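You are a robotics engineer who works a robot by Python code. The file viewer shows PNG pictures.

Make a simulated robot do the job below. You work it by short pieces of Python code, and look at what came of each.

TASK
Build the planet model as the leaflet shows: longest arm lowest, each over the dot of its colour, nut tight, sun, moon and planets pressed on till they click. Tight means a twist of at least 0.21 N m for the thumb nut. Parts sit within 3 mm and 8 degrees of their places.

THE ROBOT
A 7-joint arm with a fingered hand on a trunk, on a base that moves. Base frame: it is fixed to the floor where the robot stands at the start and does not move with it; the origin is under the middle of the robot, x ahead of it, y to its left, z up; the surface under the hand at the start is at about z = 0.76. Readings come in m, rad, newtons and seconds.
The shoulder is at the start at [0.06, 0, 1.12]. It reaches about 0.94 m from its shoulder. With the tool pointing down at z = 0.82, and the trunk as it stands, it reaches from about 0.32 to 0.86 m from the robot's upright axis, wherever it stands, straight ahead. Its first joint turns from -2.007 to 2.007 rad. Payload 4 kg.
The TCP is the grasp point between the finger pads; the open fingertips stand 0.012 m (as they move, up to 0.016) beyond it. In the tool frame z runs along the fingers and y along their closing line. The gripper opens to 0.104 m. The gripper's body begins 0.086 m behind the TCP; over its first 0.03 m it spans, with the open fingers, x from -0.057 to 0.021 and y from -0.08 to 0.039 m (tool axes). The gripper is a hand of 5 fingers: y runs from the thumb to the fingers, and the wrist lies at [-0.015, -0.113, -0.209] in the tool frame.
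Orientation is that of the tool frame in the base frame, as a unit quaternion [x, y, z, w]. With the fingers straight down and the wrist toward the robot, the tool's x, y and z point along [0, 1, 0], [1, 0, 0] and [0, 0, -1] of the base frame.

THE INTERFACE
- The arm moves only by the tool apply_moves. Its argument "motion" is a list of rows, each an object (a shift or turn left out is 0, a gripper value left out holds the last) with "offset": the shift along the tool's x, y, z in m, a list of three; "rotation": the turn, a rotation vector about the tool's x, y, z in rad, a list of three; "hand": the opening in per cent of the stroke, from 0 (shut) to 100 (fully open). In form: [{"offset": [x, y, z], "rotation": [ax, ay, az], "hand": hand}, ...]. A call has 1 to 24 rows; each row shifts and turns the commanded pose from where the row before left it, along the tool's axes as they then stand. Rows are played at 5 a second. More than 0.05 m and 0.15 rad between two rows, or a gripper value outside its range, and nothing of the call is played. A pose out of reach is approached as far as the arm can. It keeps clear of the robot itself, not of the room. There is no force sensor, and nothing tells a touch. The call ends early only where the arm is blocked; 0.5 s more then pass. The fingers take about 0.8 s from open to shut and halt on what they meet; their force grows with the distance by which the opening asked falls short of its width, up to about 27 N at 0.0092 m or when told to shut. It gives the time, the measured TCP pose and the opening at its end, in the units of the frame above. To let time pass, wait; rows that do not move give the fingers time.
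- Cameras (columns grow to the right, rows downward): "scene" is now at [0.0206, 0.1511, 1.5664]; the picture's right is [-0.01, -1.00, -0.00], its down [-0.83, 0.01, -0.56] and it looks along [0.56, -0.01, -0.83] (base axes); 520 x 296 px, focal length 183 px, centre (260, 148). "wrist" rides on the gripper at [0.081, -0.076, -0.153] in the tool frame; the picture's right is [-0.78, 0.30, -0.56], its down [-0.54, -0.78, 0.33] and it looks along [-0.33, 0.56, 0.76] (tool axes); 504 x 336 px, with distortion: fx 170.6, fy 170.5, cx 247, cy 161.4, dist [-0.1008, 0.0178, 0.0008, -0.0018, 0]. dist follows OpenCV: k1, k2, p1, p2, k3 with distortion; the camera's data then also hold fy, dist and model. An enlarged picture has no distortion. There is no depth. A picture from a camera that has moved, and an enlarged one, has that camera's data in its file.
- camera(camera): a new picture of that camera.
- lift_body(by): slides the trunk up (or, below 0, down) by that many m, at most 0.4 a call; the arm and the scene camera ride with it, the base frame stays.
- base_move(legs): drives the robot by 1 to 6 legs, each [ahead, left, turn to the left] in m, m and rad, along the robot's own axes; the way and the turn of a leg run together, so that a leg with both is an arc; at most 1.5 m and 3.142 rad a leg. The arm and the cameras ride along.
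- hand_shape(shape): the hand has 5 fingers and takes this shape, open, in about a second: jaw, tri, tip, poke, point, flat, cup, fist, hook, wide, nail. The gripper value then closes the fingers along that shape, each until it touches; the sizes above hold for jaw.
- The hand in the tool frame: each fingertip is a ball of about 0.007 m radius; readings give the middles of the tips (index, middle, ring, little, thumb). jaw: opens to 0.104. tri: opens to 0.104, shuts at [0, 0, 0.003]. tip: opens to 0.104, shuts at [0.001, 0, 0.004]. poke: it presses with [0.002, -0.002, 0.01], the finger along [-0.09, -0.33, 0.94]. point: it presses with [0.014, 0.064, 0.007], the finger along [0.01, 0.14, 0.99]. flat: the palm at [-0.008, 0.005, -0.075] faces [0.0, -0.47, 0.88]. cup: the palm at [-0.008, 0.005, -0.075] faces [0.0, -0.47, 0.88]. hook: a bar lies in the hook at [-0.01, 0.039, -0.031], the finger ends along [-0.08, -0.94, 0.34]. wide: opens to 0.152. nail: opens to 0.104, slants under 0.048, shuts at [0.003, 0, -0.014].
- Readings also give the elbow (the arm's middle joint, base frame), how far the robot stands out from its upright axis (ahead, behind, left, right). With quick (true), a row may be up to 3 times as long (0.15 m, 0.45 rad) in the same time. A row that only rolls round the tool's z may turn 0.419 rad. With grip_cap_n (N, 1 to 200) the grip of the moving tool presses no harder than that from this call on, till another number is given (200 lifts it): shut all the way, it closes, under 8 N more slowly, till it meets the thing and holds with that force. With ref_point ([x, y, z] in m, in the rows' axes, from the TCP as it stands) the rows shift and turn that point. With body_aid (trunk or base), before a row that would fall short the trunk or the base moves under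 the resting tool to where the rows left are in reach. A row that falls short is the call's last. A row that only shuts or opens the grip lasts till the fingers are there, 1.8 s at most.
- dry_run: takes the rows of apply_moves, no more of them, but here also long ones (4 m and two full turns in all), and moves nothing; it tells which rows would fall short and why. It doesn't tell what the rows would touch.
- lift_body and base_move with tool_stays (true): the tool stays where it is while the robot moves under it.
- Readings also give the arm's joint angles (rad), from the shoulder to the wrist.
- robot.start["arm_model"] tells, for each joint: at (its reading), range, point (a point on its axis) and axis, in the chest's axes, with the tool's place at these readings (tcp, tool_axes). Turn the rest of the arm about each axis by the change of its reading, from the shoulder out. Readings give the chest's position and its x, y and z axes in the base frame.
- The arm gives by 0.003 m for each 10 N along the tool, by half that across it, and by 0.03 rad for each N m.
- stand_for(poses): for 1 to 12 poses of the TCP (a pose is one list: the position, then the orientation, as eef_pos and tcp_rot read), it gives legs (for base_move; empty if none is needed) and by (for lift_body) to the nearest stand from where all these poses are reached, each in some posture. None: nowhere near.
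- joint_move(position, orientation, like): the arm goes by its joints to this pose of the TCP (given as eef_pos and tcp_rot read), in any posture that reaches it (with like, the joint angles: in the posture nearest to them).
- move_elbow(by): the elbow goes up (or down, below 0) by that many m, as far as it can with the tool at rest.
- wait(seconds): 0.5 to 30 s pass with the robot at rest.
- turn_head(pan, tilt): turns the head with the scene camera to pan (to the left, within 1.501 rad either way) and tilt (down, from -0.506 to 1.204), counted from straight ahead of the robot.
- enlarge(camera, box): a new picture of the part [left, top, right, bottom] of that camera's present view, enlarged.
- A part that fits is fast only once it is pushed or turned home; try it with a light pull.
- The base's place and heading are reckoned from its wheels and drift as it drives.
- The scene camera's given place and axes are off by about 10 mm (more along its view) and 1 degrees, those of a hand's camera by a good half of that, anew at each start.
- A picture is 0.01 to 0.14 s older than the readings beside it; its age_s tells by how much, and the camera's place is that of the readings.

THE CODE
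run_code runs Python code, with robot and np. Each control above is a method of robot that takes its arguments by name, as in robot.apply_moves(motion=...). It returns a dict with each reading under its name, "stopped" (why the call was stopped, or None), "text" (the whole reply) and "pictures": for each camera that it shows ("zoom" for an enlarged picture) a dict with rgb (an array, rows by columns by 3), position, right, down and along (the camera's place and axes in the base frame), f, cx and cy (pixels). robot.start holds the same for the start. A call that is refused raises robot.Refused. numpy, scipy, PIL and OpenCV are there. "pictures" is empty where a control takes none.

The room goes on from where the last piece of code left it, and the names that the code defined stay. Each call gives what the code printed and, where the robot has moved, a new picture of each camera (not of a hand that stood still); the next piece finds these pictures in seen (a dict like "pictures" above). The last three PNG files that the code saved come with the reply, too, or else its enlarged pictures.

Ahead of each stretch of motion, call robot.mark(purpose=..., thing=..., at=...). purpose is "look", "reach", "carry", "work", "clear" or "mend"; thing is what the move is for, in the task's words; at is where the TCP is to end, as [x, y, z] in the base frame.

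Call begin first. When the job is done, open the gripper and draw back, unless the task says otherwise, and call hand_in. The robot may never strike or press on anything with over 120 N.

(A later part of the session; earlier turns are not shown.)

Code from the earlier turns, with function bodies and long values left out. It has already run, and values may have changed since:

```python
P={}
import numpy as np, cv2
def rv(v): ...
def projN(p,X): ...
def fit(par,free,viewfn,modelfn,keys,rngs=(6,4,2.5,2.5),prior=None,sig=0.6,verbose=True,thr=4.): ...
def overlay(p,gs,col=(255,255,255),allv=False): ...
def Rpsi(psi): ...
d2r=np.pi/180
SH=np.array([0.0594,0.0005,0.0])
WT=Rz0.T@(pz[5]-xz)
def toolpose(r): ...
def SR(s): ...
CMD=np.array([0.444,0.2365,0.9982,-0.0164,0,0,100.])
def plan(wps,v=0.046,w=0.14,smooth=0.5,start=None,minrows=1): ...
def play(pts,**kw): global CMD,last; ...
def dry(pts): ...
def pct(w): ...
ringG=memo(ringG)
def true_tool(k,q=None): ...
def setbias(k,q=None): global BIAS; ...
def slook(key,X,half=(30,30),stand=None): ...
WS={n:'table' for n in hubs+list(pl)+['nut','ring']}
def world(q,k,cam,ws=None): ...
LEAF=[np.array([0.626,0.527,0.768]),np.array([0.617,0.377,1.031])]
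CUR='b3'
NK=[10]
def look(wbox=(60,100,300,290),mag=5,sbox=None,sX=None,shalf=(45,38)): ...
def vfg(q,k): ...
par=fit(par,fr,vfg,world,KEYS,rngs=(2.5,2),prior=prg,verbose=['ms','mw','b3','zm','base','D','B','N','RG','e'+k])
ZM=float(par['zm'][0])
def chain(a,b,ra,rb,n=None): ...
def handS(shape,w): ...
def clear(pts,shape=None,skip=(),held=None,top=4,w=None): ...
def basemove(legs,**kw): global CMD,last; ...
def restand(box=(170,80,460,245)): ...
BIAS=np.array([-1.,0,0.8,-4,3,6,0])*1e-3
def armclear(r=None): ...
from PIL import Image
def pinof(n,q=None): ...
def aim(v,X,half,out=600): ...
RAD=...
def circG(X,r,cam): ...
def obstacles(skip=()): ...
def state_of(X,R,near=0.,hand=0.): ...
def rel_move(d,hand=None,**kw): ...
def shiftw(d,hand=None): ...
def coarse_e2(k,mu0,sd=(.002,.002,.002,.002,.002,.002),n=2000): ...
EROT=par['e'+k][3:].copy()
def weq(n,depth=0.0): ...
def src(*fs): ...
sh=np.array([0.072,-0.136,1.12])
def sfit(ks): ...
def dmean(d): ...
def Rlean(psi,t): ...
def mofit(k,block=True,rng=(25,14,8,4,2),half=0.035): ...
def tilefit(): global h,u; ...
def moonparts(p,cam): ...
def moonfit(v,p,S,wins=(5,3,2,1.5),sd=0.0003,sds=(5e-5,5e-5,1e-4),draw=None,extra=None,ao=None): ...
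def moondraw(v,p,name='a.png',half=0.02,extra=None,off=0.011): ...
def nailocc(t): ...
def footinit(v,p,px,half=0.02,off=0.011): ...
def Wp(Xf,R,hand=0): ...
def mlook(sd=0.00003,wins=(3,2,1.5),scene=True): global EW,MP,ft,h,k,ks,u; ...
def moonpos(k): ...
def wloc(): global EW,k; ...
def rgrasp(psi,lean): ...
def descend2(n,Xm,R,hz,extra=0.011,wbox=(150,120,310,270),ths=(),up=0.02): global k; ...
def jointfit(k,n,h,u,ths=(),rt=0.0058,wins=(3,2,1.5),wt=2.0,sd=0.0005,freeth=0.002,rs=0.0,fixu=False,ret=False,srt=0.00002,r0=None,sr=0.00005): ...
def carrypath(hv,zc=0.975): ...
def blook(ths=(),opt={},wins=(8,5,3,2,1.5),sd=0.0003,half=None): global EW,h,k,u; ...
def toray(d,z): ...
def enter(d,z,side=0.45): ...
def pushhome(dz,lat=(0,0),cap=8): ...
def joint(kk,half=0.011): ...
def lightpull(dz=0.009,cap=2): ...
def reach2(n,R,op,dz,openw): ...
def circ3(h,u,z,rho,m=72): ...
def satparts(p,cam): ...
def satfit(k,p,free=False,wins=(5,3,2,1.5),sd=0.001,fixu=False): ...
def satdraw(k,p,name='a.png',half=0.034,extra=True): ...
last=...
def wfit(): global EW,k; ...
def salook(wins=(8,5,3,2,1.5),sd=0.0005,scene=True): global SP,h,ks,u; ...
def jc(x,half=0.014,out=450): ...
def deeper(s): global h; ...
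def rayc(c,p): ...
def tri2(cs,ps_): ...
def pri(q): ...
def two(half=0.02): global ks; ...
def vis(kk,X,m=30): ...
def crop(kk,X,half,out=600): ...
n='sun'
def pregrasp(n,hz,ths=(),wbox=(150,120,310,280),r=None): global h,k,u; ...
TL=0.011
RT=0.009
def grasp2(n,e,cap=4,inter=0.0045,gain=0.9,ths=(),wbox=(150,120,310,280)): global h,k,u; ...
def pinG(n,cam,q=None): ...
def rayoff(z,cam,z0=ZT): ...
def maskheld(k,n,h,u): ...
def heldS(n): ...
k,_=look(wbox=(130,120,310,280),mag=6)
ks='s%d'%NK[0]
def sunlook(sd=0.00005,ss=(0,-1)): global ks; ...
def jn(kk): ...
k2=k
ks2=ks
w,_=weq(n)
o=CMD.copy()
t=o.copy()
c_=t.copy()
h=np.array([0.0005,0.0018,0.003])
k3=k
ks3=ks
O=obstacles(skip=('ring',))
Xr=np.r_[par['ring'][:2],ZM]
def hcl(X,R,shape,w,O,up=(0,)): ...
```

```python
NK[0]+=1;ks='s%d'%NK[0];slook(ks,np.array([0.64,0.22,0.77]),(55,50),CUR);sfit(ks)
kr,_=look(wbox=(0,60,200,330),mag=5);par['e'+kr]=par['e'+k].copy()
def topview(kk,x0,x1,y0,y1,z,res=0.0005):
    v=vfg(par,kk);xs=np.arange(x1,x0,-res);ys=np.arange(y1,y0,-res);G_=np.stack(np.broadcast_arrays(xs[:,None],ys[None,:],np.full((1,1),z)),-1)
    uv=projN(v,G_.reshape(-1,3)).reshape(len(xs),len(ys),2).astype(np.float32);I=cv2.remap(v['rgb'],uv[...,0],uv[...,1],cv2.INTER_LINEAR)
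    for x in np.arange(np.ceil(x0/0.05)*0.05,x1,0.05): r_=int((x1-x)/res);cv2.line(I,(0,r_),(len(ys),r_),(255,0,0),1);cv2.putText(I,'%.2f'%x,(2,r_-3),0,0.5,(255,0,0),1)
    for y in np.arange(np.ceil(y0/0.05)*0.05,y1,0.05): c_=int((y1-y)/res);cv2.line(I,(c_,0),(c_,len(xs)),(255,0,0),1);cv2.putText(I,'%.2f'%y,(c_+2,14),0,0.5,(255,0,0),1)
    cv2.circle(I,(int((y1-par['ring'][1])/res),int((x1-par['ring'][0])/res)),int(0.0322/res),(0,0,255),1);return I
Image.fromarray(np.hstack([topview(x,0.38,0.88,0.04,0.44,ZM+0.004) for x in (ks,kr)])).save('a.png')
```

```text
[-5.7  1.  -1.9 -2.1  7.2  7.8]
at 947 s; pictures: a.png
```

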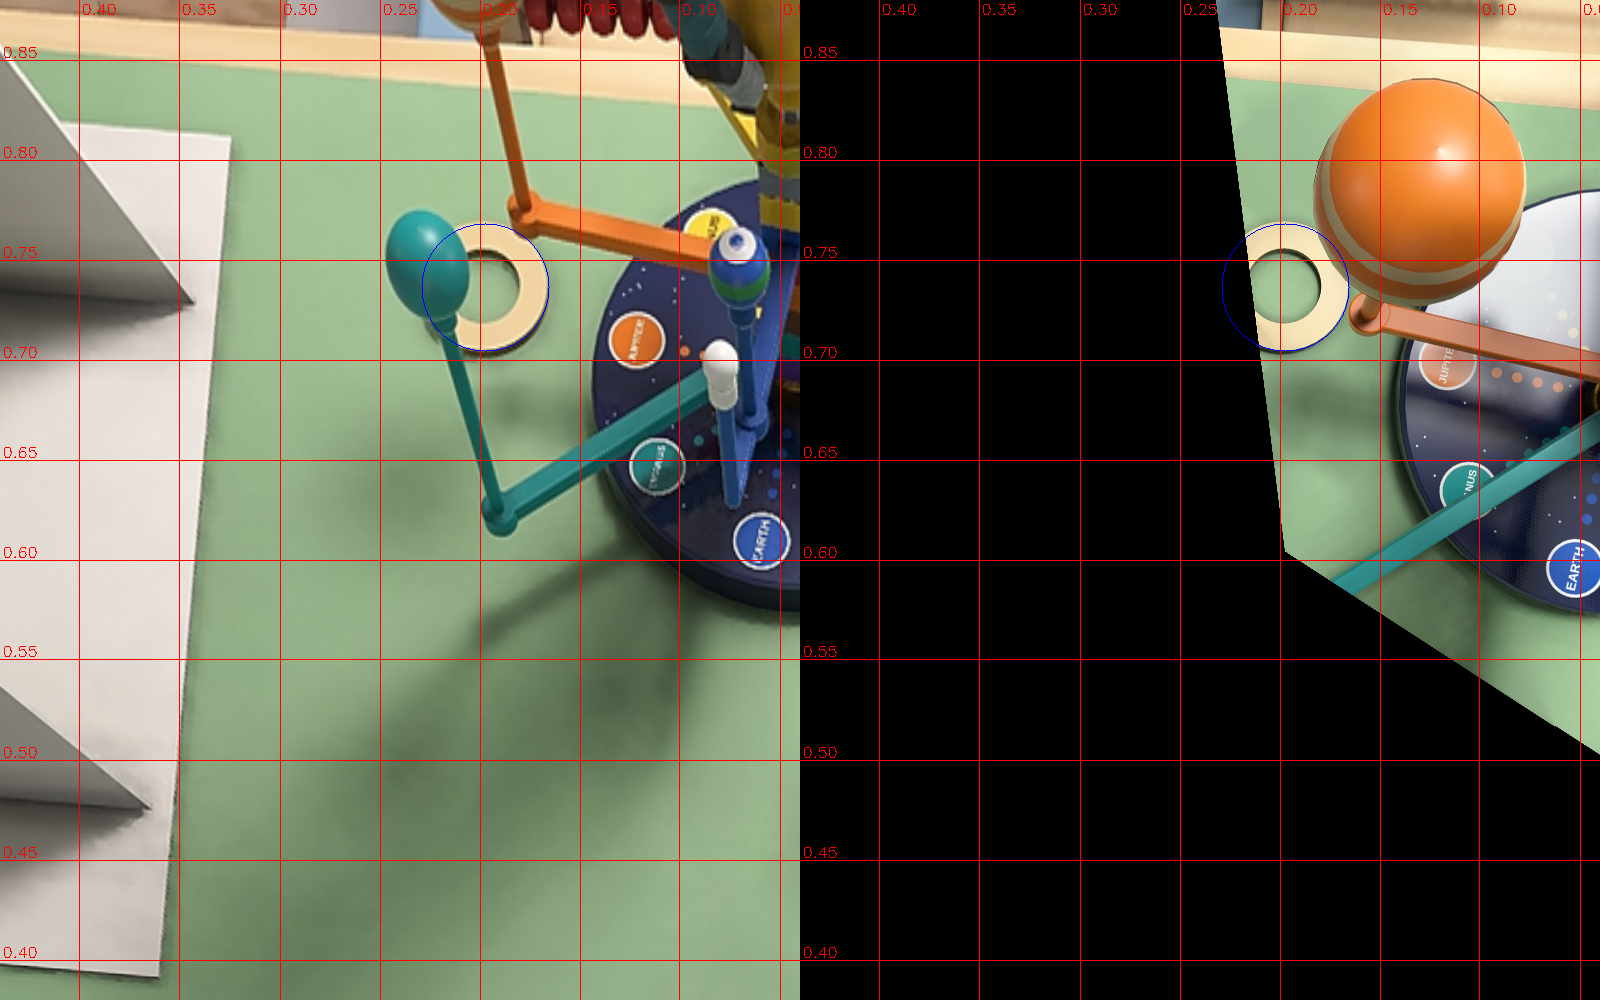

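```python
X,R=toolpose(last);shn=np.array(last['chest position'])+np.array(last['chest axes']).T@SH;el=np.array(last['elbow']);wr=X+R@WT
L1=np.linalg.norm(el-shn);L2=np.linalg.norm(wr-el);print(L1,L2,shn,WT)
def elbow(wr,s,sw):
    D=np.linalg.norm(wr-s);u_=(wr-s)/D;a=(L1*L1-L2*L2+D*D)/(2*D);r_=np.sqrt(max(L1*L1-a*a,0));up=np.array([0,0,1.])-u_*u_[2];up/=np.linalg.norm(up)
    return s+u_*a+r_*(np.cos(sw)*up+np.sin(sw)*np.cross(u_,up))
Oall=obstacles(skip=('ring',));On=list(Oall);OA=np.vstack([Oall[x] for x in On]);Oi=np.concatenate([[i]*len(Oall[x]) for i,x in enumerate(On)])
keep=(OA[:,0]>0.35)&(OA[:,1]>0.0);OA=OA[keep];Oi=Oi[keep];print(len(OA))
from scipy.spatial.distance import cdist
_HS={}
def full(X,R,shape,w,s=shn,sws=(0.1,0.9)):
    key=(shape,round(w,4))
    if key not in _HS: S=handS(shape,w);_HS[key]=(np.vstack(list(S.values())),[k_ for k_,v in S.items() for _ in v])
    H,nm=_HS[key];Xw=H[:,:3]@R.T+X;wr=X+R@WT;A=np.vstack([np.c_[Xw,H[:,3]]]+[chain(elbow(wr,s,sw),wr,.058,.045) for sw in sws]);nm=nm+['arm']*(len(A)-len(H))
    D=cdist(A[:,:3],OA[:,:3])-A[:,3:]-OA[:,3];i,j=np.unravel_index(np.argmin(D),D.shape);return round(D[i,j]*1e3),nm[i]+'-'+On[Oi[j]],round(np.linalg.norm(wr-s),3)
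for s,nm in ((shn,'here'),(shn+[0,0.3,0],'left')):
  print(nm)
  for x in (0.76,0.72,0.68,0.64,0.6,0.55,0.5,0.45):
    row=[]
    for y in (0.22,0.25,0.28):
        c=[(full(np.array([x,y,ZM+0.0105]),Rpsi(p_*d2r),'tri',0.076,s),p_) for p_ in range(-60,91,10)];c=[a for a in c if a[0][2]<0.695]
        row.append(max(c,key=lambda a:a[0][0]) if c else None)
    print(x,[(a[1],int(a[0][0]),a[0][1]) if a else None for a in row])
```

```text
0.34769749927961235 0.3504323585719427 [ 0.0776 -0.1361  1.1213] [-0.015  -0.1135 -0.2092]
1546
here
0.76 [(-10, 1, 'wrist-Jupiter'), (0, 2, 'arm-Uranus'), None]
0.72 [(-20, 1, 'palm-orange'), (-20, 22, 'arm-Uranus'), (0, 17, 'arm-Uranus')]
0.68 [(-30, 8, 'curl-orange'), (-20, 22, 'curl-orange'), (0, 22, 'cam-leaflet')]
0.64 [(80, 8, 'wrist-sun'), (-20, 24, 'palm-teal'), (0, 25, 'cam-leaflet')]
0.6 [(10, -8, 'palm-teal'), (10, 10, 'palm-teal'), (10, 33, 'cam-leaflet')]
0.55 [(-10, 2, 'curl-teal'), (40, 20, 'palm-teal'), (30, 47, 'palm-teal')]
0.5 [(70, 38, 'curl-teal'), (60, 53, 'palm-teal'), (20, 63, 'cam-leaflet')]
0.45 [(70, 84, 'curl-teal'), (10, 81, 'cam-leaflet'), (10, 55, 'index-leaflet')]
left
0.76 [(-50, 18, 'palm-orange'), (-10, 23, 'cam-leaflet'), (10, 22, 'arm-Uranus')]
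0.72 [(-20, 1, 'palm-orange'), (-20, 24, 'cam-leaflet'), (0, 20, 'cam-leaflet')]
0.68 [(-30, 8, 'curl-orange'), (-20, 22, 'curl-orange'), (0, 22, 'cam-leaflet')]
0.64 [(80, 8, 'wrist-sun'), (-20, 24, 'palm-teal'), (0, 25, 'cam-leaflet')]
0.6 [(10, -8, 'palm-teal'), (10, 10, 'palm-teal'), (10, 33, 'cam-leaflet')]
0.55 [(-10, 2, 'curl-teal'), (40, 20, 'palm-teal'), (30, 47, 'palm-teal')]
0.5 [(70, 38, 'curl-teal'), (60, 53, 'palm-teal'), (20, 63, 'cam-leaflet')]
0.45 [(70, 84, 'curl-teal'), (10, 81, 'cam-leaflet'), (10, 55, 'index-leaflet')]
at 947 s; pictures: none, as the robot has not moved
```

```python
def Rt(p,b,a): return Rpsi(p*d2r)@rv(np.array([0,1.,0])*b*d2r)@rv(np.array([1.,0,0])*a*d2r)
print(Rt(0,-20,0)@[0,0,-1.],Rt(0,0,-20)@[0,0,-1.])
res=[]
for w in (0.02,0.05,0.076):
  ti=np.array([0.009,w/2+0.007,0.004])
  for p_ in range(-50,31,10):
    for b in (0,-10,-20,-30,-40):
      for a in (-20,-10,0,10,20,30):
        R=Rt(p_,b,a);X=np.r_[par['ring'][:2]+[-0.002,0.006],ZM+0.007]-R@ti
        zo=[(X+R@t)[2]-ZM-0.007 for t in ([-0.009,ti[1],0.004],[0,-ti[1],0.003])]
        if min(zo)<0.005: continue
        f=full(X,R,'tri',w)
        if f[2]<0.695: res.append((f[0],w,p_,b,a,f[1],f[2],np.round(np.array(zo)*1e3).tolist()))
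res.sort(key=lambda r:-r[0])
for r in res[:14]: print(r)
res=[]
for p_ in range(-50,31,10):
    for b in (0,-10,-15,-20,-25,-30,-40):
        R=Rt(p_,b,0);X=np.r_[par['ring'][:2],ZM+0.007]-R@[0,0,0.0035];f=full(X,R,'tip',0.076)
        if f[2]<0.695: res.append((f[0],p_,b,f[1],f[2]))
res.sort(key=lambda r:-r[0]);print(res[:6])
```

```text
[0.     0.342  0.9397] [-0.342   0.      0.9397]
(14, 0.02, 20, -30, 10, 'arm-Uranus', np.float64(0.682), [9.0, 10.0])
(14, 0.05, 30, -30, 20, 'curl-orange', np.float64(0.689), [9.0, 24.0])
(13, 0.02, 30, -40, 10, 'arm-Uranus', np.float64(0.672), [12.0, 11.0])
(12, 0.02, 10, -40, 0, 'curl-orange', np.float64(0.689), [12.0, 7.0])
(12, 0.02, 20, -40, 0, 'curl-orange', np.float64(0.661), [12.0, 7.0])
(10, 0.076, 30, -40, 20, 'curl-orange', np.float64(0.685), [12.0, 30.0])
(9, 0.05, 20, -40, 10, 'curl-orange', np.float64(0.684), [12.0, 15.0])
(8, 0.05, 30, -40, 10, 'curl-orange', np.float64(0.658), [12.0, 15.0])
(7, 0.02, 10, -20, 10, 'curl-orange', np.float64(0.684), [6.0, 10.0])
(7, 0.02, 30, -30, 10, 'arm-Uranus', np.float64(0.663), [9.0, 10.0])
(6, 0.02, 20, -20, 10, 'wrist-Jupiter', np.float64(0.67), [6.0, 10.0])
(6, 0.05, 10, -40, 0, 'curl-orange', np.float64(0.676), [12.0, 7.0])
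(6, 0.076, 10, -40, 0, 'curl-orange', np.float64(0.665), [12.0, 7.0])
(5, 0.076, 20, -40, 10, 'curl-orange', np.float64(0.672), [12.0, 19.0])
[(9, 20, -40, 'arm-Uranus', np.float64(0.678)), (6, 10, -30, 'arm-Uranus', np.float64(0.686)), (4, -10, -15, 'curl-orange', np.float64(0.693)), (4, 0, -20, 'arm-Uranus', np.float64(0.686)), (1, -10, -10, 'curl-orange', np.float64(0.68)), (1, 0, -15, 'arm-Uranus', np.float64(0.675))]
at 947 s; pictures: none, as the robot has not moved
```

```python
from scipy.optimize import minimize
keep2=(OA[:,1]>0.05)|(OA[:,2]>0.92);OA=OA[keep2];Oi=Oi[keep2]
def slidepose(p_,b,a,w,off=(0.004,0.007)):
    ti=np.array([0.009,w/2+0.007,0.004]);R=Rt(p_,b,a);X=np.r_[par['ring'][:2]+off,ZM+0.007]-R@ti
    return X,R,[(X+R@t)[2]-ZM-0.007 for t in ([-0.009,ti[1],0.004],[0,-ti[1],0.003])]
for dy in (0,0.15,0.3,0.42):
  s=shn+[0,dy,0];res=[]
  for w in (0.005,0.03,0.076):
    for p_ in range(-80,41,10):
      for b in (-18,-24,-30,-38):
        for a in (-10,0,8,16,25):
          X,R,zo=slidepose(p_,b,a,w)
          if min(zo)<0.0055 or np.linalg.norm(X+R@WT-s)>0.69: continue
          f=full(X,R,'tri',w,s,sws=(0.1,0.7));res.append((int(f[0]),w,p_,b,a,f[1],float(f[2])))
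  res.sort(key=lambda r:-r[0]);print(dy,res[:5])
  res=[]
  for p_ in range(-80,31,10):
    for b in (-10,-15,-20,-25,-30):
        R=Rt(p_,b,0);X=np.r_[par['ring'][:2],ZM+0.007]-R@[0,0,0.0035];f=full(X,R,'tip',0.076,s,sws=(0.1,0.7))
        if f[2]<0.69: res.append((int(f[0]),p_,b,f[1],float(f[2])))
  res.sort(key=lambda r:-r[0]);print('   direct',res[:4])
```

```text
0 [(18, 0.03, 20, -38, 8, 'curl-orange', 0.687), (18, 0.03, 30, -30, 16, 'arm-Uranus', 0.687), (17, 0.076, 40, -38, 25, 'curl-orange', 0.685), (15, 0.076, 40, -30, 25, 'curl-orange', 0.684), (14, 0.03, 20, -30, 8, 'arm-Uranus', 0.676)]
   direct [(8, 10, -30, 'arm-Uranus', 0.686), (6, 0, -20, 'arm-Uranus', 0.686), (3, 0, -15, 'arm-Uranus', 0.675), (2, 10, -25, 'arm-Uranus', 0.677)]
0.15 [(35, 0.005, 20, -38, 16, 'curl-orange', 0.65), (32, 0.005, 30, -38, 16, 'thumb-orange', 0.628), (32, 0.005, 40, -38, 25, 'thumb-orange', 0.642), (30, 0.005, 20, -30, 16, 'thumb-orange', 0.643), (30, 0.005, 30, -30, 25, 'thumb-orange', 0.663)]
   direct [(18, 0, -30, 'curl-orange', 0.631), (16, 10, -30, 'arm-Uranus', 0.609), (14, 0, -25, 'curl-orange', 0.622), (13, -10, -25, 'curl-orange', 0.643)]
0.3 [(35, 0.005, 20, -38, 16, 'curl-orange', 0.598), (32, 0.005, 30, -38, 16, 'thumb-orange', 0.579), (32, 0.005, 40, -38, 25, 'thumb-orange', 0.593), (30, 0.005, 20, -30, 16, 'thumb-orange', 0.598), (30, 0.005, 30, -30, 25, 'thumb-orange', 0.617)]
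   direct [(19, 10, -30, 'curl-orange', 0.563), (18, 0, -30, 'curl-orange', 0.581), (14, 0, -25, 'curl-orange', 0.576), (14, 10, -25, 'arm-Uranus', 0.561)]
0.42 [(32, 0.005, 30, -38, 16, 'thumb-orange', 0.566), (32, 0.005, 40, -38, 25, 'thumb-orange', 0.579), (30, 0.005, 20, -30, 16, 'thumb-orange', 0.588), (30, 0.005, 30, -30, 25, 'thumb-orange', 0.606), (29, 0.005, 20, -38, 8, 'curl-orange', 0.556)]
   direct [(19, 10, -30, 'curl-orange', 0.554), (18, 0, -30, 'curl-orange', 0.567), (16, 10, -25, 'curl-orange', 0.555), (14, 0, -25, 'curl-orange', 0.565)]
at 947 s; pictures: none, as the robot has not moved
```

```python
s=shn+[0,0.17,0]
def tipstate(xy,z,p_,b,a,w):
    ti=np.array([0.009,w/2+0.007,0.004]);R=Rt(p_,b,a);X=np.r_[xy,ZM+0.007+z]-R@ti;return state_of(X,R,p_*d2r,pct(w))
def others(st):
    w=st[6]*0.00104;R=SR(st);ti=np.array([0.009,w/2+0.007,0.004]);return [round(float((R@(np.array(t)-ti))[2]*1e3),1) for t in ([-0.009,ti[1],0.004],[0,-ti[1],0.003])]
def fs(st,shape='tri'): return full(st[:3],SR(st),shape,round(st[6]*0.00104,3),s,sws=(0.1,0.7))
r0=par['ring'][:2]
for xy in (r0+[0.004,0.007],[0.72,0.24],[0.69,0.26],[0.64,0.265],[0.59,0.27],[0.54,0.27],[0.50,0.26]):
    res=[]
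    for w in (0.012,0.03):
      for p_ in range(-10,51,10):
        for b in (-20,-26,-32,-38):
          for a in (0,6,12,18):
            st=tipstate(xy,0,p_,b,a,w)
            if min(others(st))<6: continue
            f=fs(st)
            if f[2]<0.685: res.append((int(f[0]),w,p_,b,a,f[1]))
    res.sort(key=lambda r:-r[0]);print(np.round(xy,3),res[:3])
```

```text
[0.74  0.204] [(32, 0.012, 20, -38, 18, 'wrist-leaflet'), (31, 0.012, 20, -32, 18, 'thumb-orange'), (30, 0.012, 30, -38, 18, 'thumb-orange')]
[0.72 0.24] [(46, 0.012, 40, -32, 18, 'wrist-leaflet'), (45, 0.012, 30, -32, 12, 'curl-orange'), (45, 0.03, 40, -32, 18, 'curl-orange')]
[0.69 0.26] [(46, 0.012, 50, -32, 18, 'index-leaflet'), (46, 0.03, 40, -26, 18, 'wrist-leaflet'), (45, 0.03, 30, -26, 12, 'wrist-Uranus')]
[0.64  0.265] [(44, 0.012, 50, -38, 6, 'cam-leaflet'), (42, 0.012, 50, -38, 0, 'thumb-teal'), (39, 0.012, 40, -20, 18, 'wrist-Uranus')]
[0.59 0.27] [(54, 0.012, 40, -38, 0, 'cam-leaflet'), (54, 0.012, 50, -38, 6, 'thumb-teal'), (53, 0.012, 50, -32, 12, 'cam-leaflet')]
[0.54 0.27] [(64, 0.03, 50, -32, 6, 'palm-leaflet'), (63, 0.03, 40, -32, 6, 'palm-leaflet'), (63, 0.03, 50, -26, 18, 'curl-teal')]
[0.5  0.26] [(71, 0.012, 50, -20, 6, 'curl-teal'), (71, 0.03, 40, -26, 6, 'index-leaflet'), (71, 0.03, 50, -20, 6, 'curl-teal')]
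at 947 s; pictures: none, as the robot has not moved
```

```python
o=CMD.copy();o[6]=pct(0.066);a0=rel_move([0,0,-0.045],o[6]);a1=a0.copy();a1[2]=1.035;a1[1]+=0.02;a1[3]+=0.3;a1[6]=pct(0.05)
p=plan([a0,a1],start=o,smooth=0.4);pts=np.vstack([CMD,p]);print(np.round(pts[:,:4],3).tolist())
for i in range(2,len(pts)): clear(pts[i-1:i+1],top=1)
e_=pts[-1].copy();e_[1]+=0.17;clear(np.linspace(pts[-1],e_,8));r=dry(pts);assert r['text'].startswith('every row')
```

```text
[[0.678, 0.041, 0.969, -0.593], [0.678, 0.041, 0.969, -0.593], [0.676, 0.049, 0.994, -0.588], [0.675, 0.061, 1.017, -0.51], [0.675, 0.07, 1.029, -0.373], [0.675, 0.075, 1.035, -0.293]]
clear (1 rows): index-sun 3mm@0.0
clear (1 rows): index-sun 12mm@0.0
clear (1 rows): index-sun 29mm@0.0
clear (1 rows): index-sun 38mm@0.0
clear (7 rows): index-sun 44mm@0.0; thumb-sun 49mm@0.0; index-Jupiter 55mm@3.7; thumb-Jupiter 71mm@3.3
dry: every row is in reach
fingertips at the last pose, as now bent (base frame): [[0.712, 0.071, 1.033], [0.705, 0.056, 1.038], [0.66, 0.072, 1.097], [0.654, 0.064, 1.106], [0.645, 0.083, 1.026]]
at 947 s; pictures: scene, wrist
```

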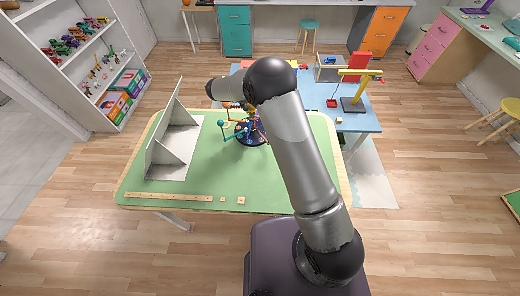

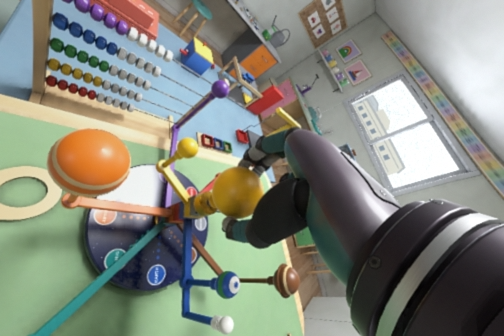

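```python
robot.mark(purpose='clear',thing='sun',at=[float(x) for x in pts[-1,:3]])
play(pts[:2],grip_cap_n=2.5);play(pts[1:],grip_cap_n=8)
robot.mark(purpose='reach',thing='ring',at=[0.735,0.2,0.777])
r=basemove([[0,0.17,0]]);ks=restand();print(CUR,par[CUR],CMD,BIAS)
shn=np.array(last['chest position'])+np.array(last['chest axes']).T@SH;sh=shn.copy();s=shn;print(shn);armclear()
```

```text
t 948.0 rows 1 meas-cmd mm [-0.1 -1.3 -1. ] mrad [-10.   0.   4.] w 0.0668 q [-0.482, 0.908, 0.108, 1.248, -1.147, 1.11, 1.679] ["joints allow a turn about the tool's z of: [1.047, -2.793]"] 
t 949.4 rows 4 meas-cmd mm [-0.9 -2.2 -1.3] mrad [-11.  -5.   2.] w 0.0494 q [-0.45, 0.771, 0.19, 1.262, -1.114, 1.035, 1.333] ["joints allow a turn about the tool's z of: [1.222, -2.269]"] 
base [0.0161, 0.0332, -0.012] tcp [ 0.6782  0.247   1.0324 -0.3028] head pan, tilt: [-0.014, 0.976] None
n {'s411': 129} med|r| 0.24
  b7 [ 0.0023  0.0093 -0.0189] sd [0.0015 0.0017 0.0027]
b7 [ 0.0023  0.0093 -0.0189] [ 0.6791  0.248   1.0334 -0.2934 -0.3196 -0.0643 48.0769] [-0.0009 -0.001  -0.001  -0.0224 -0.0016  0.0119  0.    ]
[0.0784 0.0359 1.1213]
arm clear leaflet 141 mm swivel right 9 deg
at 951 s; pictures: scene, wrist, 5755_zoom.png, 5756_zoom.png, 5757_zoom.png
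```

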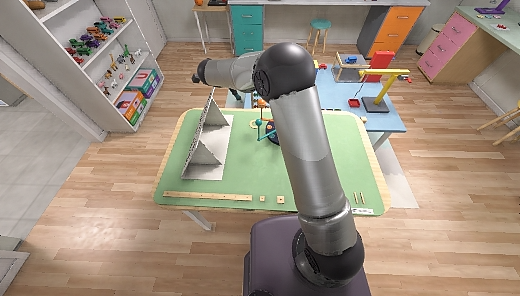

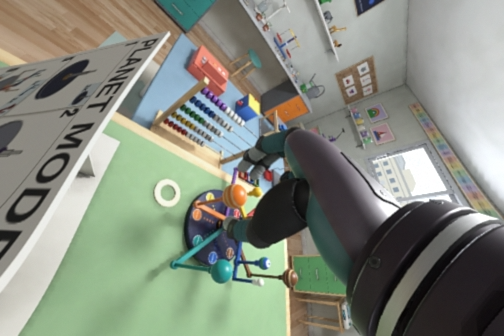

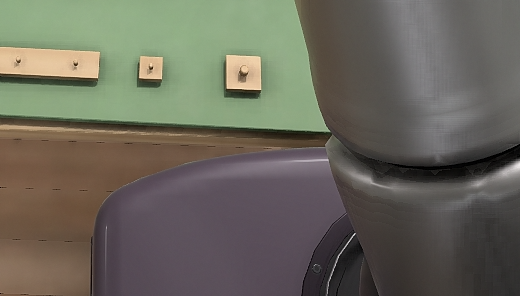

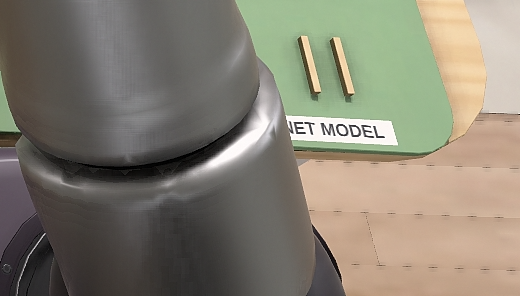

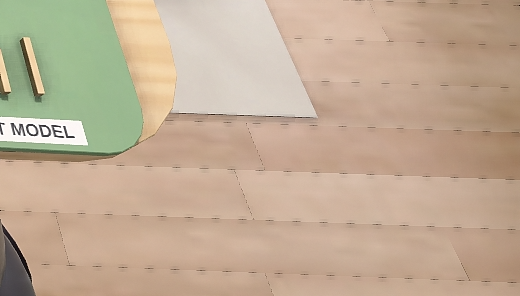

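```python
k,_=look(wbox=(60,110,320,320),mag=5);e0=np.r_[0,0,0,EROT];par[CUR]=par['b6'].copy();par['e'+k]=coarse_e2(k,e0);print(np.round(par['e'+k]*1e3,1))
par.update(fit(par,{'e'+k:0.02},vfg,world,[k],rngs=(8,5,3,2),verbose=False,prior=lambda q:(q['e'+k]-e0)/np.array([.01]*3+[.02]*3),thr=3));print(np.round(par['e'+k]*1e3,1));setbias(k)
v=vfg(par,k);c=aim(v,np.array([0.68,0.14,0.82]),0.2,1400);Image.fromarray(overlay(c,world(par,k,c['position']))).save('a.png')
```

```text
[-0.1 -0.3 -0.6 -8.7  4.7  7.7]
[ -0.6  -1.9  -0.6 -12.1   5.6   6.8]
BIAS mm [-3.1 -1.1 -0.4] mrad [-23.   -7.7   4.9]
at 951 s; pictures: a.png
```

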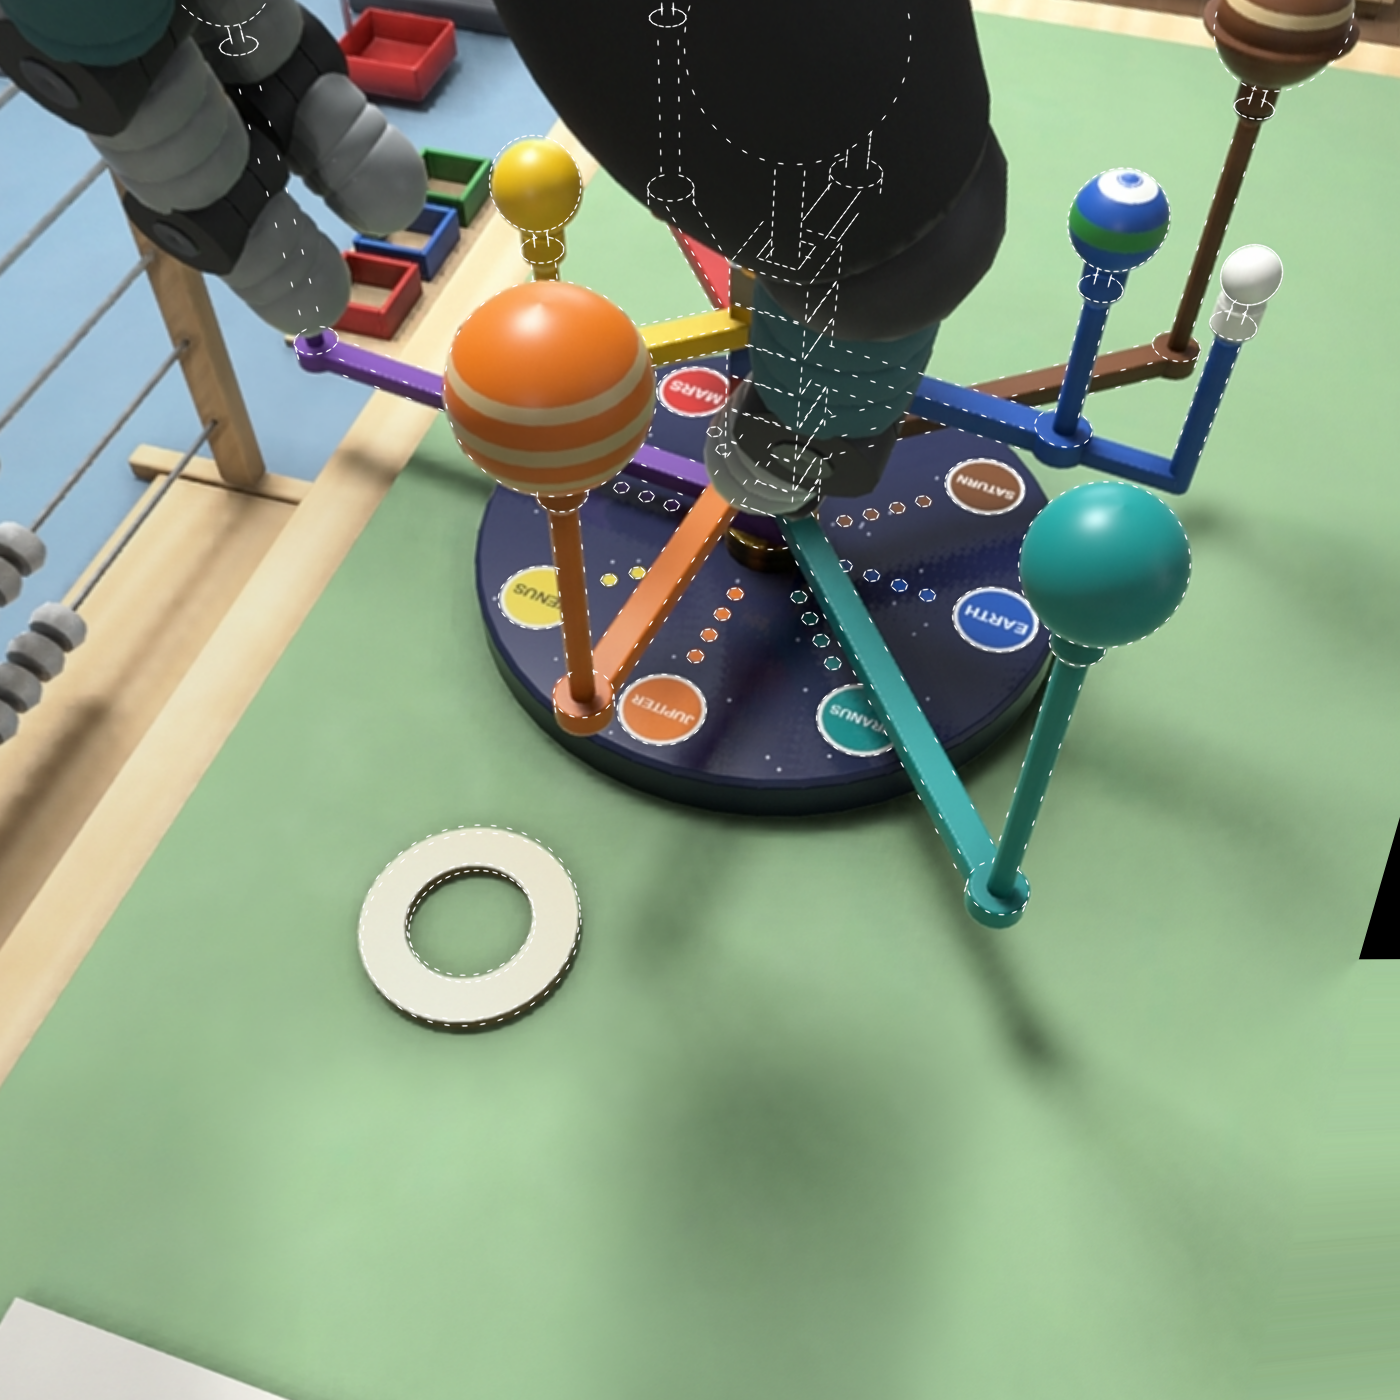

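```python
par.update(fit(par,{'ring':[.003,.003,0,0,0,0]},vfg,world,[k],rngs=(5,3,2),verbose=False));print(par['ring'])
kl,_=look(wbox=(0,20,200,300),mag=3);par['e'+kl]=par['e'+k].copy();v=vfg(par,kl);c=aim(v,np.array([0.68,0.38,0.9]),0.16,1000);I=c['rgb'].copy()
Lf=obstacles()['leaflet'][:,:3];Lf=Lf[(Lf-c['position'])@c['along']>0.03]
for p_ in projN(c,Lf): cv2.circle(I,(int(p_[0]),int(p_[1])),2,(255,0,0),-1)
Image.fromarray(I).save('a.png')
r0=par['ring'][:2];ORI=(26,-34,16,0.014)
hv=tipstate(r0+[0.003,0.008],0.022,*ORI);cur=CMD+BIAS;print(others(hv),fs(hv))
rng=np.random.default_rng(0);best=None
def pathcl(p): 
    dn=np.vstack([np.linspace(a,b,2,endpoint=False) for a,b in zip(p[:-1],p[1:])]+[p[-1:]]);return [fs(x) for x in dn]
for it in range(40):
    w1=cur+rng.uniform(0.5,0.9)*(hv-cur);w1[:3]=[rng.uniform(0.66,0.74),rng.uniform(0.23,0.27),rng.uniform(0.92,0.98)]
    w2=hv.copy();w2[:3]+=[rng.uniform(-0.04,0.0),rng.uniform(0.02,0.05),rng.uniform(0.03,0.07)]
    p=plan([w1,w2,hv],start=cur,smooth=0.5);cl=pathcl(p);sc=min(c_[0] for c_ in cl[:-2])
    if best is None or sc>best[0]: best=(sc,p,cl)
print(np.round(best[1][:,:6],3).tolist());print([(int(c_[0]),c_[1]) for c_ in best[2][::2]])
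```

```text
[0.7367 0.198  0.7666 0.     0.     0.    ]
[10.1, 12.2] (20, 'thumb-orange', np.float64(0.616))
[[0.676, 0.247, 1.033, -0.316, -0.327, -0.059], [0.68, 0.249, 1.017, -0.248, -0.359, -0.052], [0.686, 0.253, 0.99, -0.13, -0.415, -0.04], [0.692, 0.257, 0.961, -0.004, -0.474, -0.026], [0.699, 0.258, 0.932, 0.12, -0.532, -0.013], [0.706, 0.245, 0.901, 0.246, -0.591, 0.0], [0.714, 0.224, 0.866, 0.345, -0.638, 0.011], [0.724, 0.207, 0.829, 0.367, -0.648, 0.013], [0.73, 0.198, 0.806, 0.368, -0.648, 0.013]]
[(82, 'index-Jupiter'), (63, 'cam-leaflet'), (33, 'cam-leaflet'), (5, 'cam-leaflet'), (-16, 'cam-leaflet'), (-27, 'cam-leaflet'), (10, 'cam-leaflet'), (24, 'thumb-orange'), (20, 'thumb-orange')]
at 951 s; pictures: a.png
```

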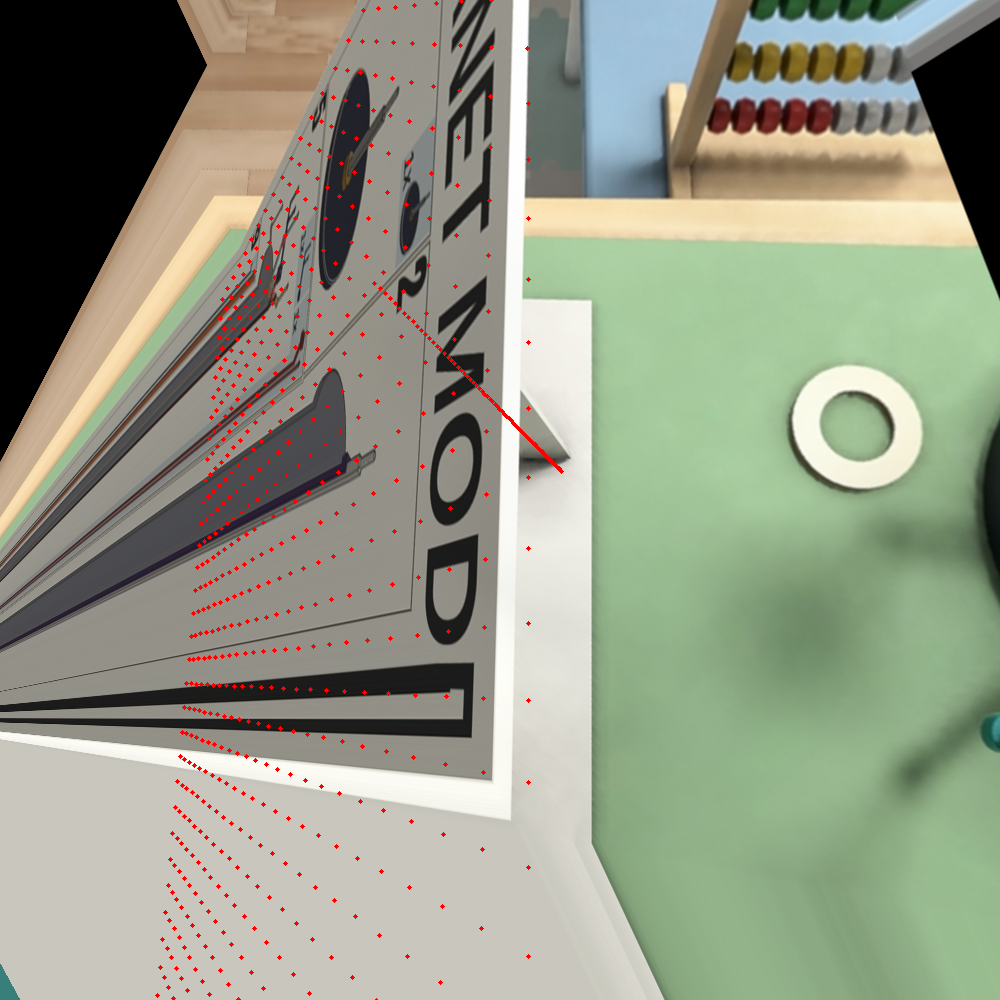

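```python
print(np.round(LEAF,3),np.round(P[k]['position'],3))
ORI=(24,-35,17,0.012);hv=tipstate(r0+[0.003,0.012],0.016,*ORI);print(others(hv),fs(hv))
def mk(x):
    w1=np.r_[x[:6],pct(0.03)];w2=np.r_[x[6:12],hv[6]];return plan([w1,w2,hv],start=cur,smooth=0.45)
def score(x):
    p=mk(x);cl=np.array([c_[0] for c_ in pathcl(p)],float);return -np.log(np.exp(-cl/6).sum())*6-0.5*len(p),cl.min()
x=np.r_[0.68,0.255,0.94,0.6,-0.15,0.0,0.70,0.25,0.85,0.6,-0.4,0.05];sc=score(x);sig=np.tile([.015,.01,.015,.12,.07,.07],2)
import time;t0=time.time();it=0
while time.time()-t0<45:
    y=x+sig*rng.normal(size=12)*(rng.random(12)<0.4)*rng.choice([1,.4]);s2=score(y);it+=1
    if s2[0]>sc[0]: x,sc=y,s2
p=mk(x);print(it,sc,np.round(x,3));print(np.round(p[:,:6],3).tolist());print([(int(c_[0]),c_[1]) for c_ in pathcl(p)[::2]])
```

```text
[[0.626 0.527 0.768]
 [0.617 0.377 1.031]] [0.621 0.39  1.143]
[10.3, 12.2] (29, 'thumb-orange', np.float64(0.628))
222 (np.float64(13.888351245343568), np.float64(29.0)) [ 0.66   0.259  0.916  0.802 -0.145 -0.018  0.695  0.261  0.798  0.639 -0.378 -0.077]
[[0.676, 0.247, 1.033, -0.316, -0.327, -0.059], [0.675, 0.248, 1.025, -0.238, -0.315, -0.057], [0.673, 0.249, 1.011, -0.107, -0.293, -0.052], [0.671, 0.251, 0.997, 0.032, -0.271, -0.047], [0.669, 0.252, 0.982, 0.17, -0.248, -0.041], [0.667, 0.254, 0.968, 0.305, -0.226, -0.036], [0.665, 0.255, 0.954, 0.443, -0.203, -0.031], [0.663, 0.257, 0.939, 0.581, -0.181, -0.026], [0.662, 0.258, 0.925, 0.713, -0.161, -0.022], [0.666, 0.259, 0.898, 0.769, -0.183, -0.028], [0.678, 0.26, 0.855, 0.718, -0.265, -0.048], [0.691, 0.26, 0.815, 0.656, -0.351, -0.066], [0.703, 0.248, 0.799, 0.571, -0.441, -0.049], [0.714, 0.23, 0.799, 0.473, -0.532, -0.011], [0.724, 0.213, 0.8, 0.379, -0.619, 0.026], [0.731, 0.203, 0.8, 0.325,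 -0.669, 0.047]]
[(82, 'index-Jupiter'), (76, 'cam-leaflet'), (67, 'cam-leaflet'), (59, 'cam-leaflet'), (53, 'cam-leaflet'), (51, 'cam-leaflet'), (52, 'cam-leaflet'), (48, 'curl-Jupiter'), (45, 'curl-Jupiter'), (44, 'curl-Jupiter'), (40, 'cam-leaflet'), (41, 'wrist-Uranus'), (45, 'wrist-Uranus'), (46, 'curl-orange'), (36, 'thumb-orange'), (29, 'thumb-orange')]
at 951 s; pictures: none, as the robot has not moved
```

```python
cl=[full(x_[:3],SR(x_),'tri',round(x_[6]*0.00104,3),s,sws=(-0.5,0,1.1)) for x_ in p];print([(int(c_[0]),c_[1]) for c_ in cl])
pts=p-BIAS;pts[0]=CMD;pts=np.vstack([pts[:-1],0.3*pts[-2]+0.7*pts[-1],pts[-1]])
r=dry(pts);assert r['text'].startswith('every row') and min(c_[0] for c_ in cl)>15
play(pts);armclear();print(last['fingertips'])
k,_=look(wbox=(60,90,330,320),mag=5);par['e'+k]=coarse_e2(k,e0)
par.update(fit(par,{'e'+k:0.02},vfg,world,[k],rngs=(8,5,3,2),verbose=False,prior=lambda q:(q['e'+k]-e0)/np.array([.003]*3+[.005]*3),thr=3));print(np.round(par['e'+k]*1e3,1));setbias(k)
def ringview(k,half=0.06,name='a.png'):
    X,R=true_tool(k);T=np.array(P[k]['tips'])[[0,1,4]]@R.T+X;print('tips - ring mm',np.round((T-np.r_[par['ring'][:2],ZM+0.007])*1e3,1).tolist())
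    c=aim(vfg(par,k),np.r_[par['ring'][:2],ZM+0.01],half,900);Image.fromarray(np.hstack([c['rgb'],overlay(c,[ringG(np.r_[par['ring'][:2],ZM,0,0,0],par['RG'],c['position'])]+[circG(t,0.007,c['position']) for t in T],allv=True)])).save(name);return T
T=ringview(k)
```

```text
[(82, 'index-Jupiter'), (76, 'cam-leaflet'), (67, 'cam-leaflet'), (59, 'cam-leaflet'), (53, 'cam-leaflet'), (51, 'cam-leaflet'), (52, 'cam-leaflet'), (48, 'curl-Jupiter'), (45, 'curl-Jupiter'), (44, 'curl-Jupiter'), (40, 'cam-leaflet'), (41, 'wrist-Uranus'), (45, 'arm-Uranus'), (46, 'arm-Uranus'), (36, 'thumb-orange'), (29, 'thumb-orange')]
dry: every row is in reach
fingertips at the last pose, as now bent (base frame): [[0.76, 0.212, 0.785], [0.766, 0.199, 0.795], [0.737, 0.214, 0.86], [0.741, 0.209, 0.872], [0.702, 0.19, 0.807]]
t 955.1 rows 16 meas-cmd mm [ 0.2 -3.8  0.6] mrad [-8. -7.  1.] w 0.0104 q [-0.351, 1.309, 0.187, 0.913, -1.122, 0.806, 0.583] ["joints allow a turn about the tool's z of: [1.047, -1.047]"] 
arm clear leaflet 40 mm swivel right 10 deg
[[0.0071, 0.0126, 0.0045], [-0.0096, 0.0127, 0.0036], [-0.0246, -0.0075, -0.0548], [-0.037, -0.0083, -0.0618], [0.0001, -0.0135, 0.0023]]
[-1.7 -2.1 -0.1 -8.7  1.   7.3]
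BIAS mm [-2.3 -3.3 -1.5] mrad [-17.1  -6.2   2. ]
tips - ring mm [[4.0, 8.0, 15.6], [9.8, -3.9, 25.9], [-18.1, -2.1, 27.6]]
at 955 s; pictures: scene, wrist, a.png
```

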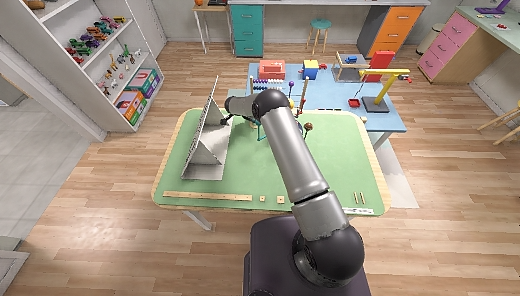

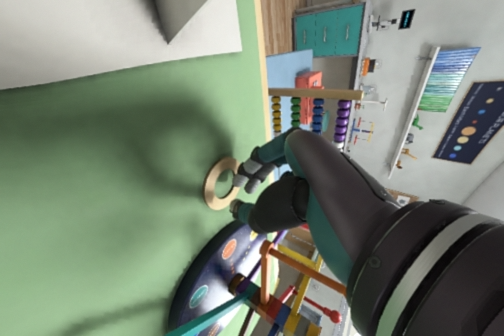

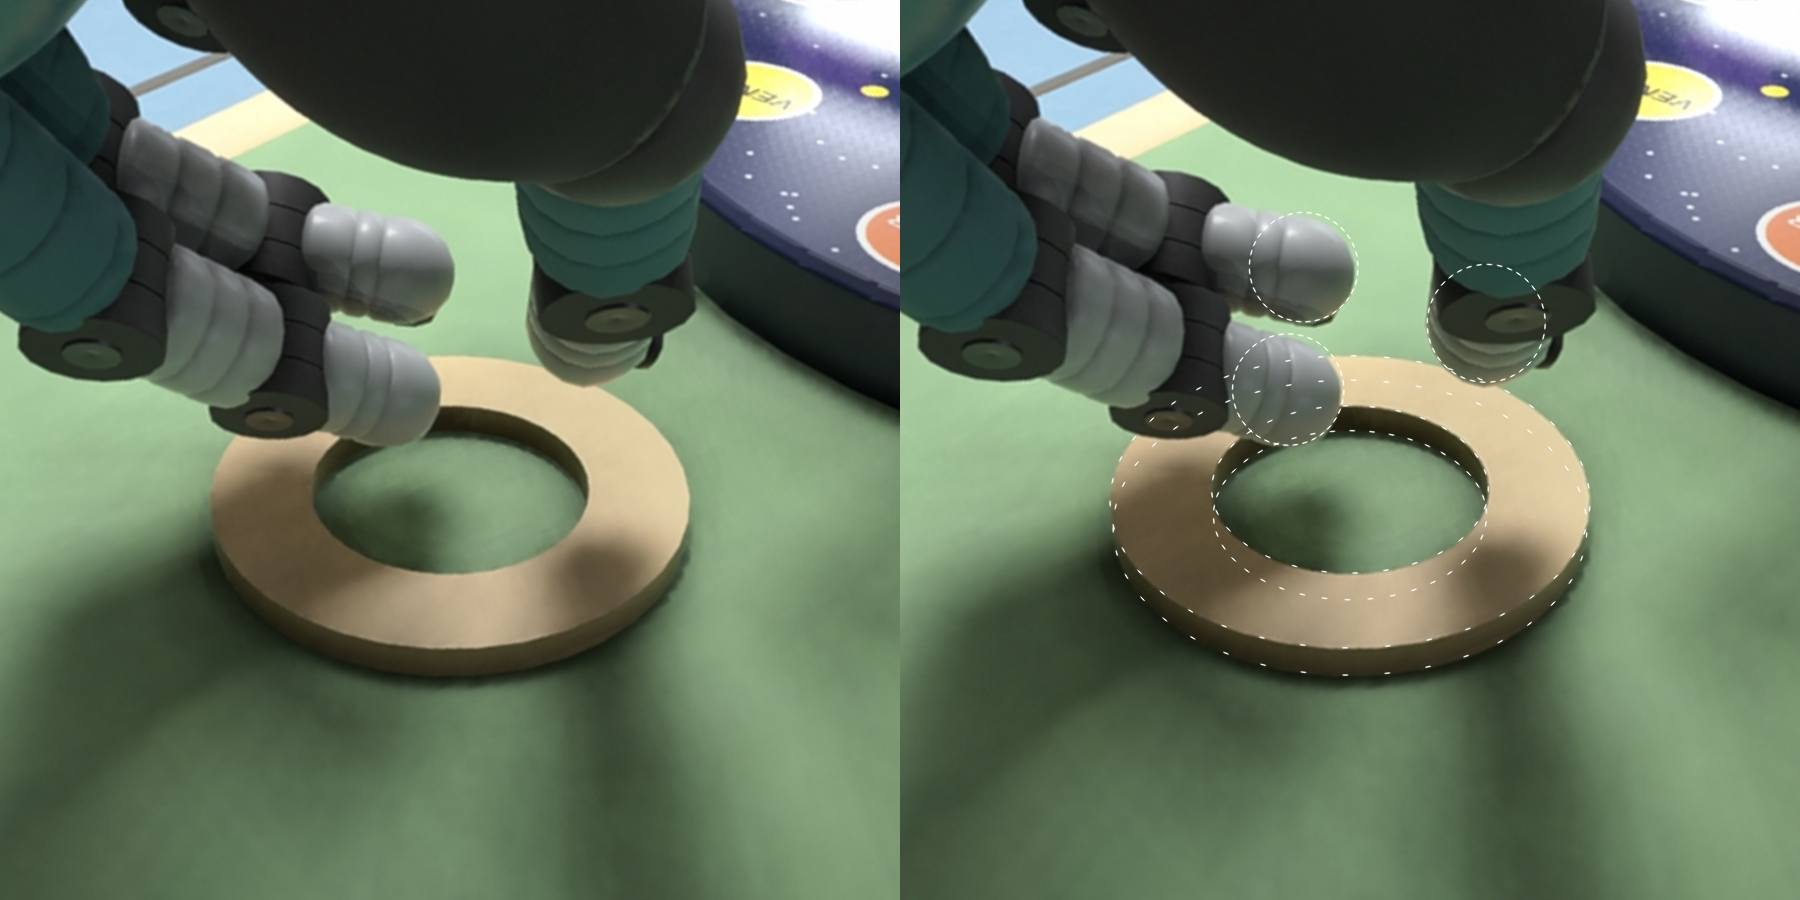

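```python
Wd=0.012
def tips_(xy,z,*o): return tipstate(xy,z,*o,Wd)
d0=tips_(r0+[-0.001,0.006],0.003,24,-35,16);d1=tips_(r0+[-0.002,0.008],0.0,24,-35,15)
way=[tips_([0.724,0.24],0,30,-33,14),tips_([0.695,0.265],0,38,-31,14),tips_([0.665,0.27],0,44,-31,12)]
p=np.vstack([CMD+BIAS,(CMD+BIAS+d0)/2,d0,plan(way,start=d1,v=0.017,w=0.08,smooth=0.5)])
cl=[fs(x_) for x_ in p];print([(int(c_[0]),c_[1]) for c_ in cl],[others(x_) for x_ in p[[2,5,-1]]])
pts=p-BIAS;pts[0]=CMD;r=dry(pts);assert r['text'].startswith('every row') and min(c_[0] for c_ in cl)>15
robot.mark(purpose='work',thing='ring',at=[0.52,0.265,0.78])
play(pts);armclear()
def ringlook(guess,box=(60,90,330,320)):
    global k
    k,_=look(wbox=box,mag=5);WS['ring']='hand';P[k]['ws']=dict(WS);par['e'+k]=coarse_e2(k,e0)
    par.update(fit(par,{'e'+k:0.02},vfg,world,[k],rngs=(8,5,3,2),verbose=False,prior=lambda q:(q['e'+k]-e0)/np.array([.003]*3+[.005]*3),thr=3));print(np.round(par['e'+k]*1e3,1));setbias(k)
    WS['ring']='table';P[k]['ws']=dict(WS);par['ring'][:2]=guess
    rw=lambda q,kk,cam,ws=None:[ringG(np.r_[q['ring'][:2],q['zm'][0],0,0,0],q['RG'],cam)]
    par.update(fit(par,{'ring':[.01,.01,0,0,0,0]},vfg,rw,[k],rngs=(25,15,8,5,3,2),verbose=False));print('ring',np.round(par['ring'][:2],4));return ringview(k)
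T=ringlook([0.676,0.267])
```

```text
[(27, 'thumb-orange'), (28, 'thumb-orange'), (28, 'curl-orange'), (28, 'curl-orange'), (31, 'curl-orange'), (39, 'curl-orange'), (39, 'wrist-leaflet'), (37, 'wrist-leaflet'), (38, 'wrist-leaflet'), (39, 'cam-leaflet'), (30, 'cam-leaflet'), (28, 'cam-leaflet')] [[10.3, 11.8], [10.0, 11.2], [9.3, 10.1]]
dry: every row is in reach
fingertips at the last pose, as now bent (base frame): [[0.668, 0.27, 0.775], [0.678, 0.259, 0.784], [0.66, 0.267, 0.845], [0.665, 0.263, 0.857], [0.652, 0.249, 0.785]]
t 957.9 rows 11 meas-cmd mm [ 3.4 -2.5  2.7] mrad [-14.  -3.  -6.] w 0.0109 q [-0.476, 1.129, 0.044, 1.361, -1.489, 0.367, 0.946] ["joints allow a turn about the tool's z of: [1.92, 0.0]"] 
arm clear leaflet 53 mm swivel right 2 deg
[-0.8 -3.1 -2.4 -9.4 -3.2  6.1]
BIAS mm [-0.6 -1.5  1.4] mrad [-21.8  -3.9   2.6]
ring [0.6805 0.2633]
tips - ring mm [[-13.0, 9.0, 2.5], [-3.1, -3.0, 13.0], [-29.5, -12.1, 13.7]]
at 960 s; pictures: scene, wrist, a.png
```

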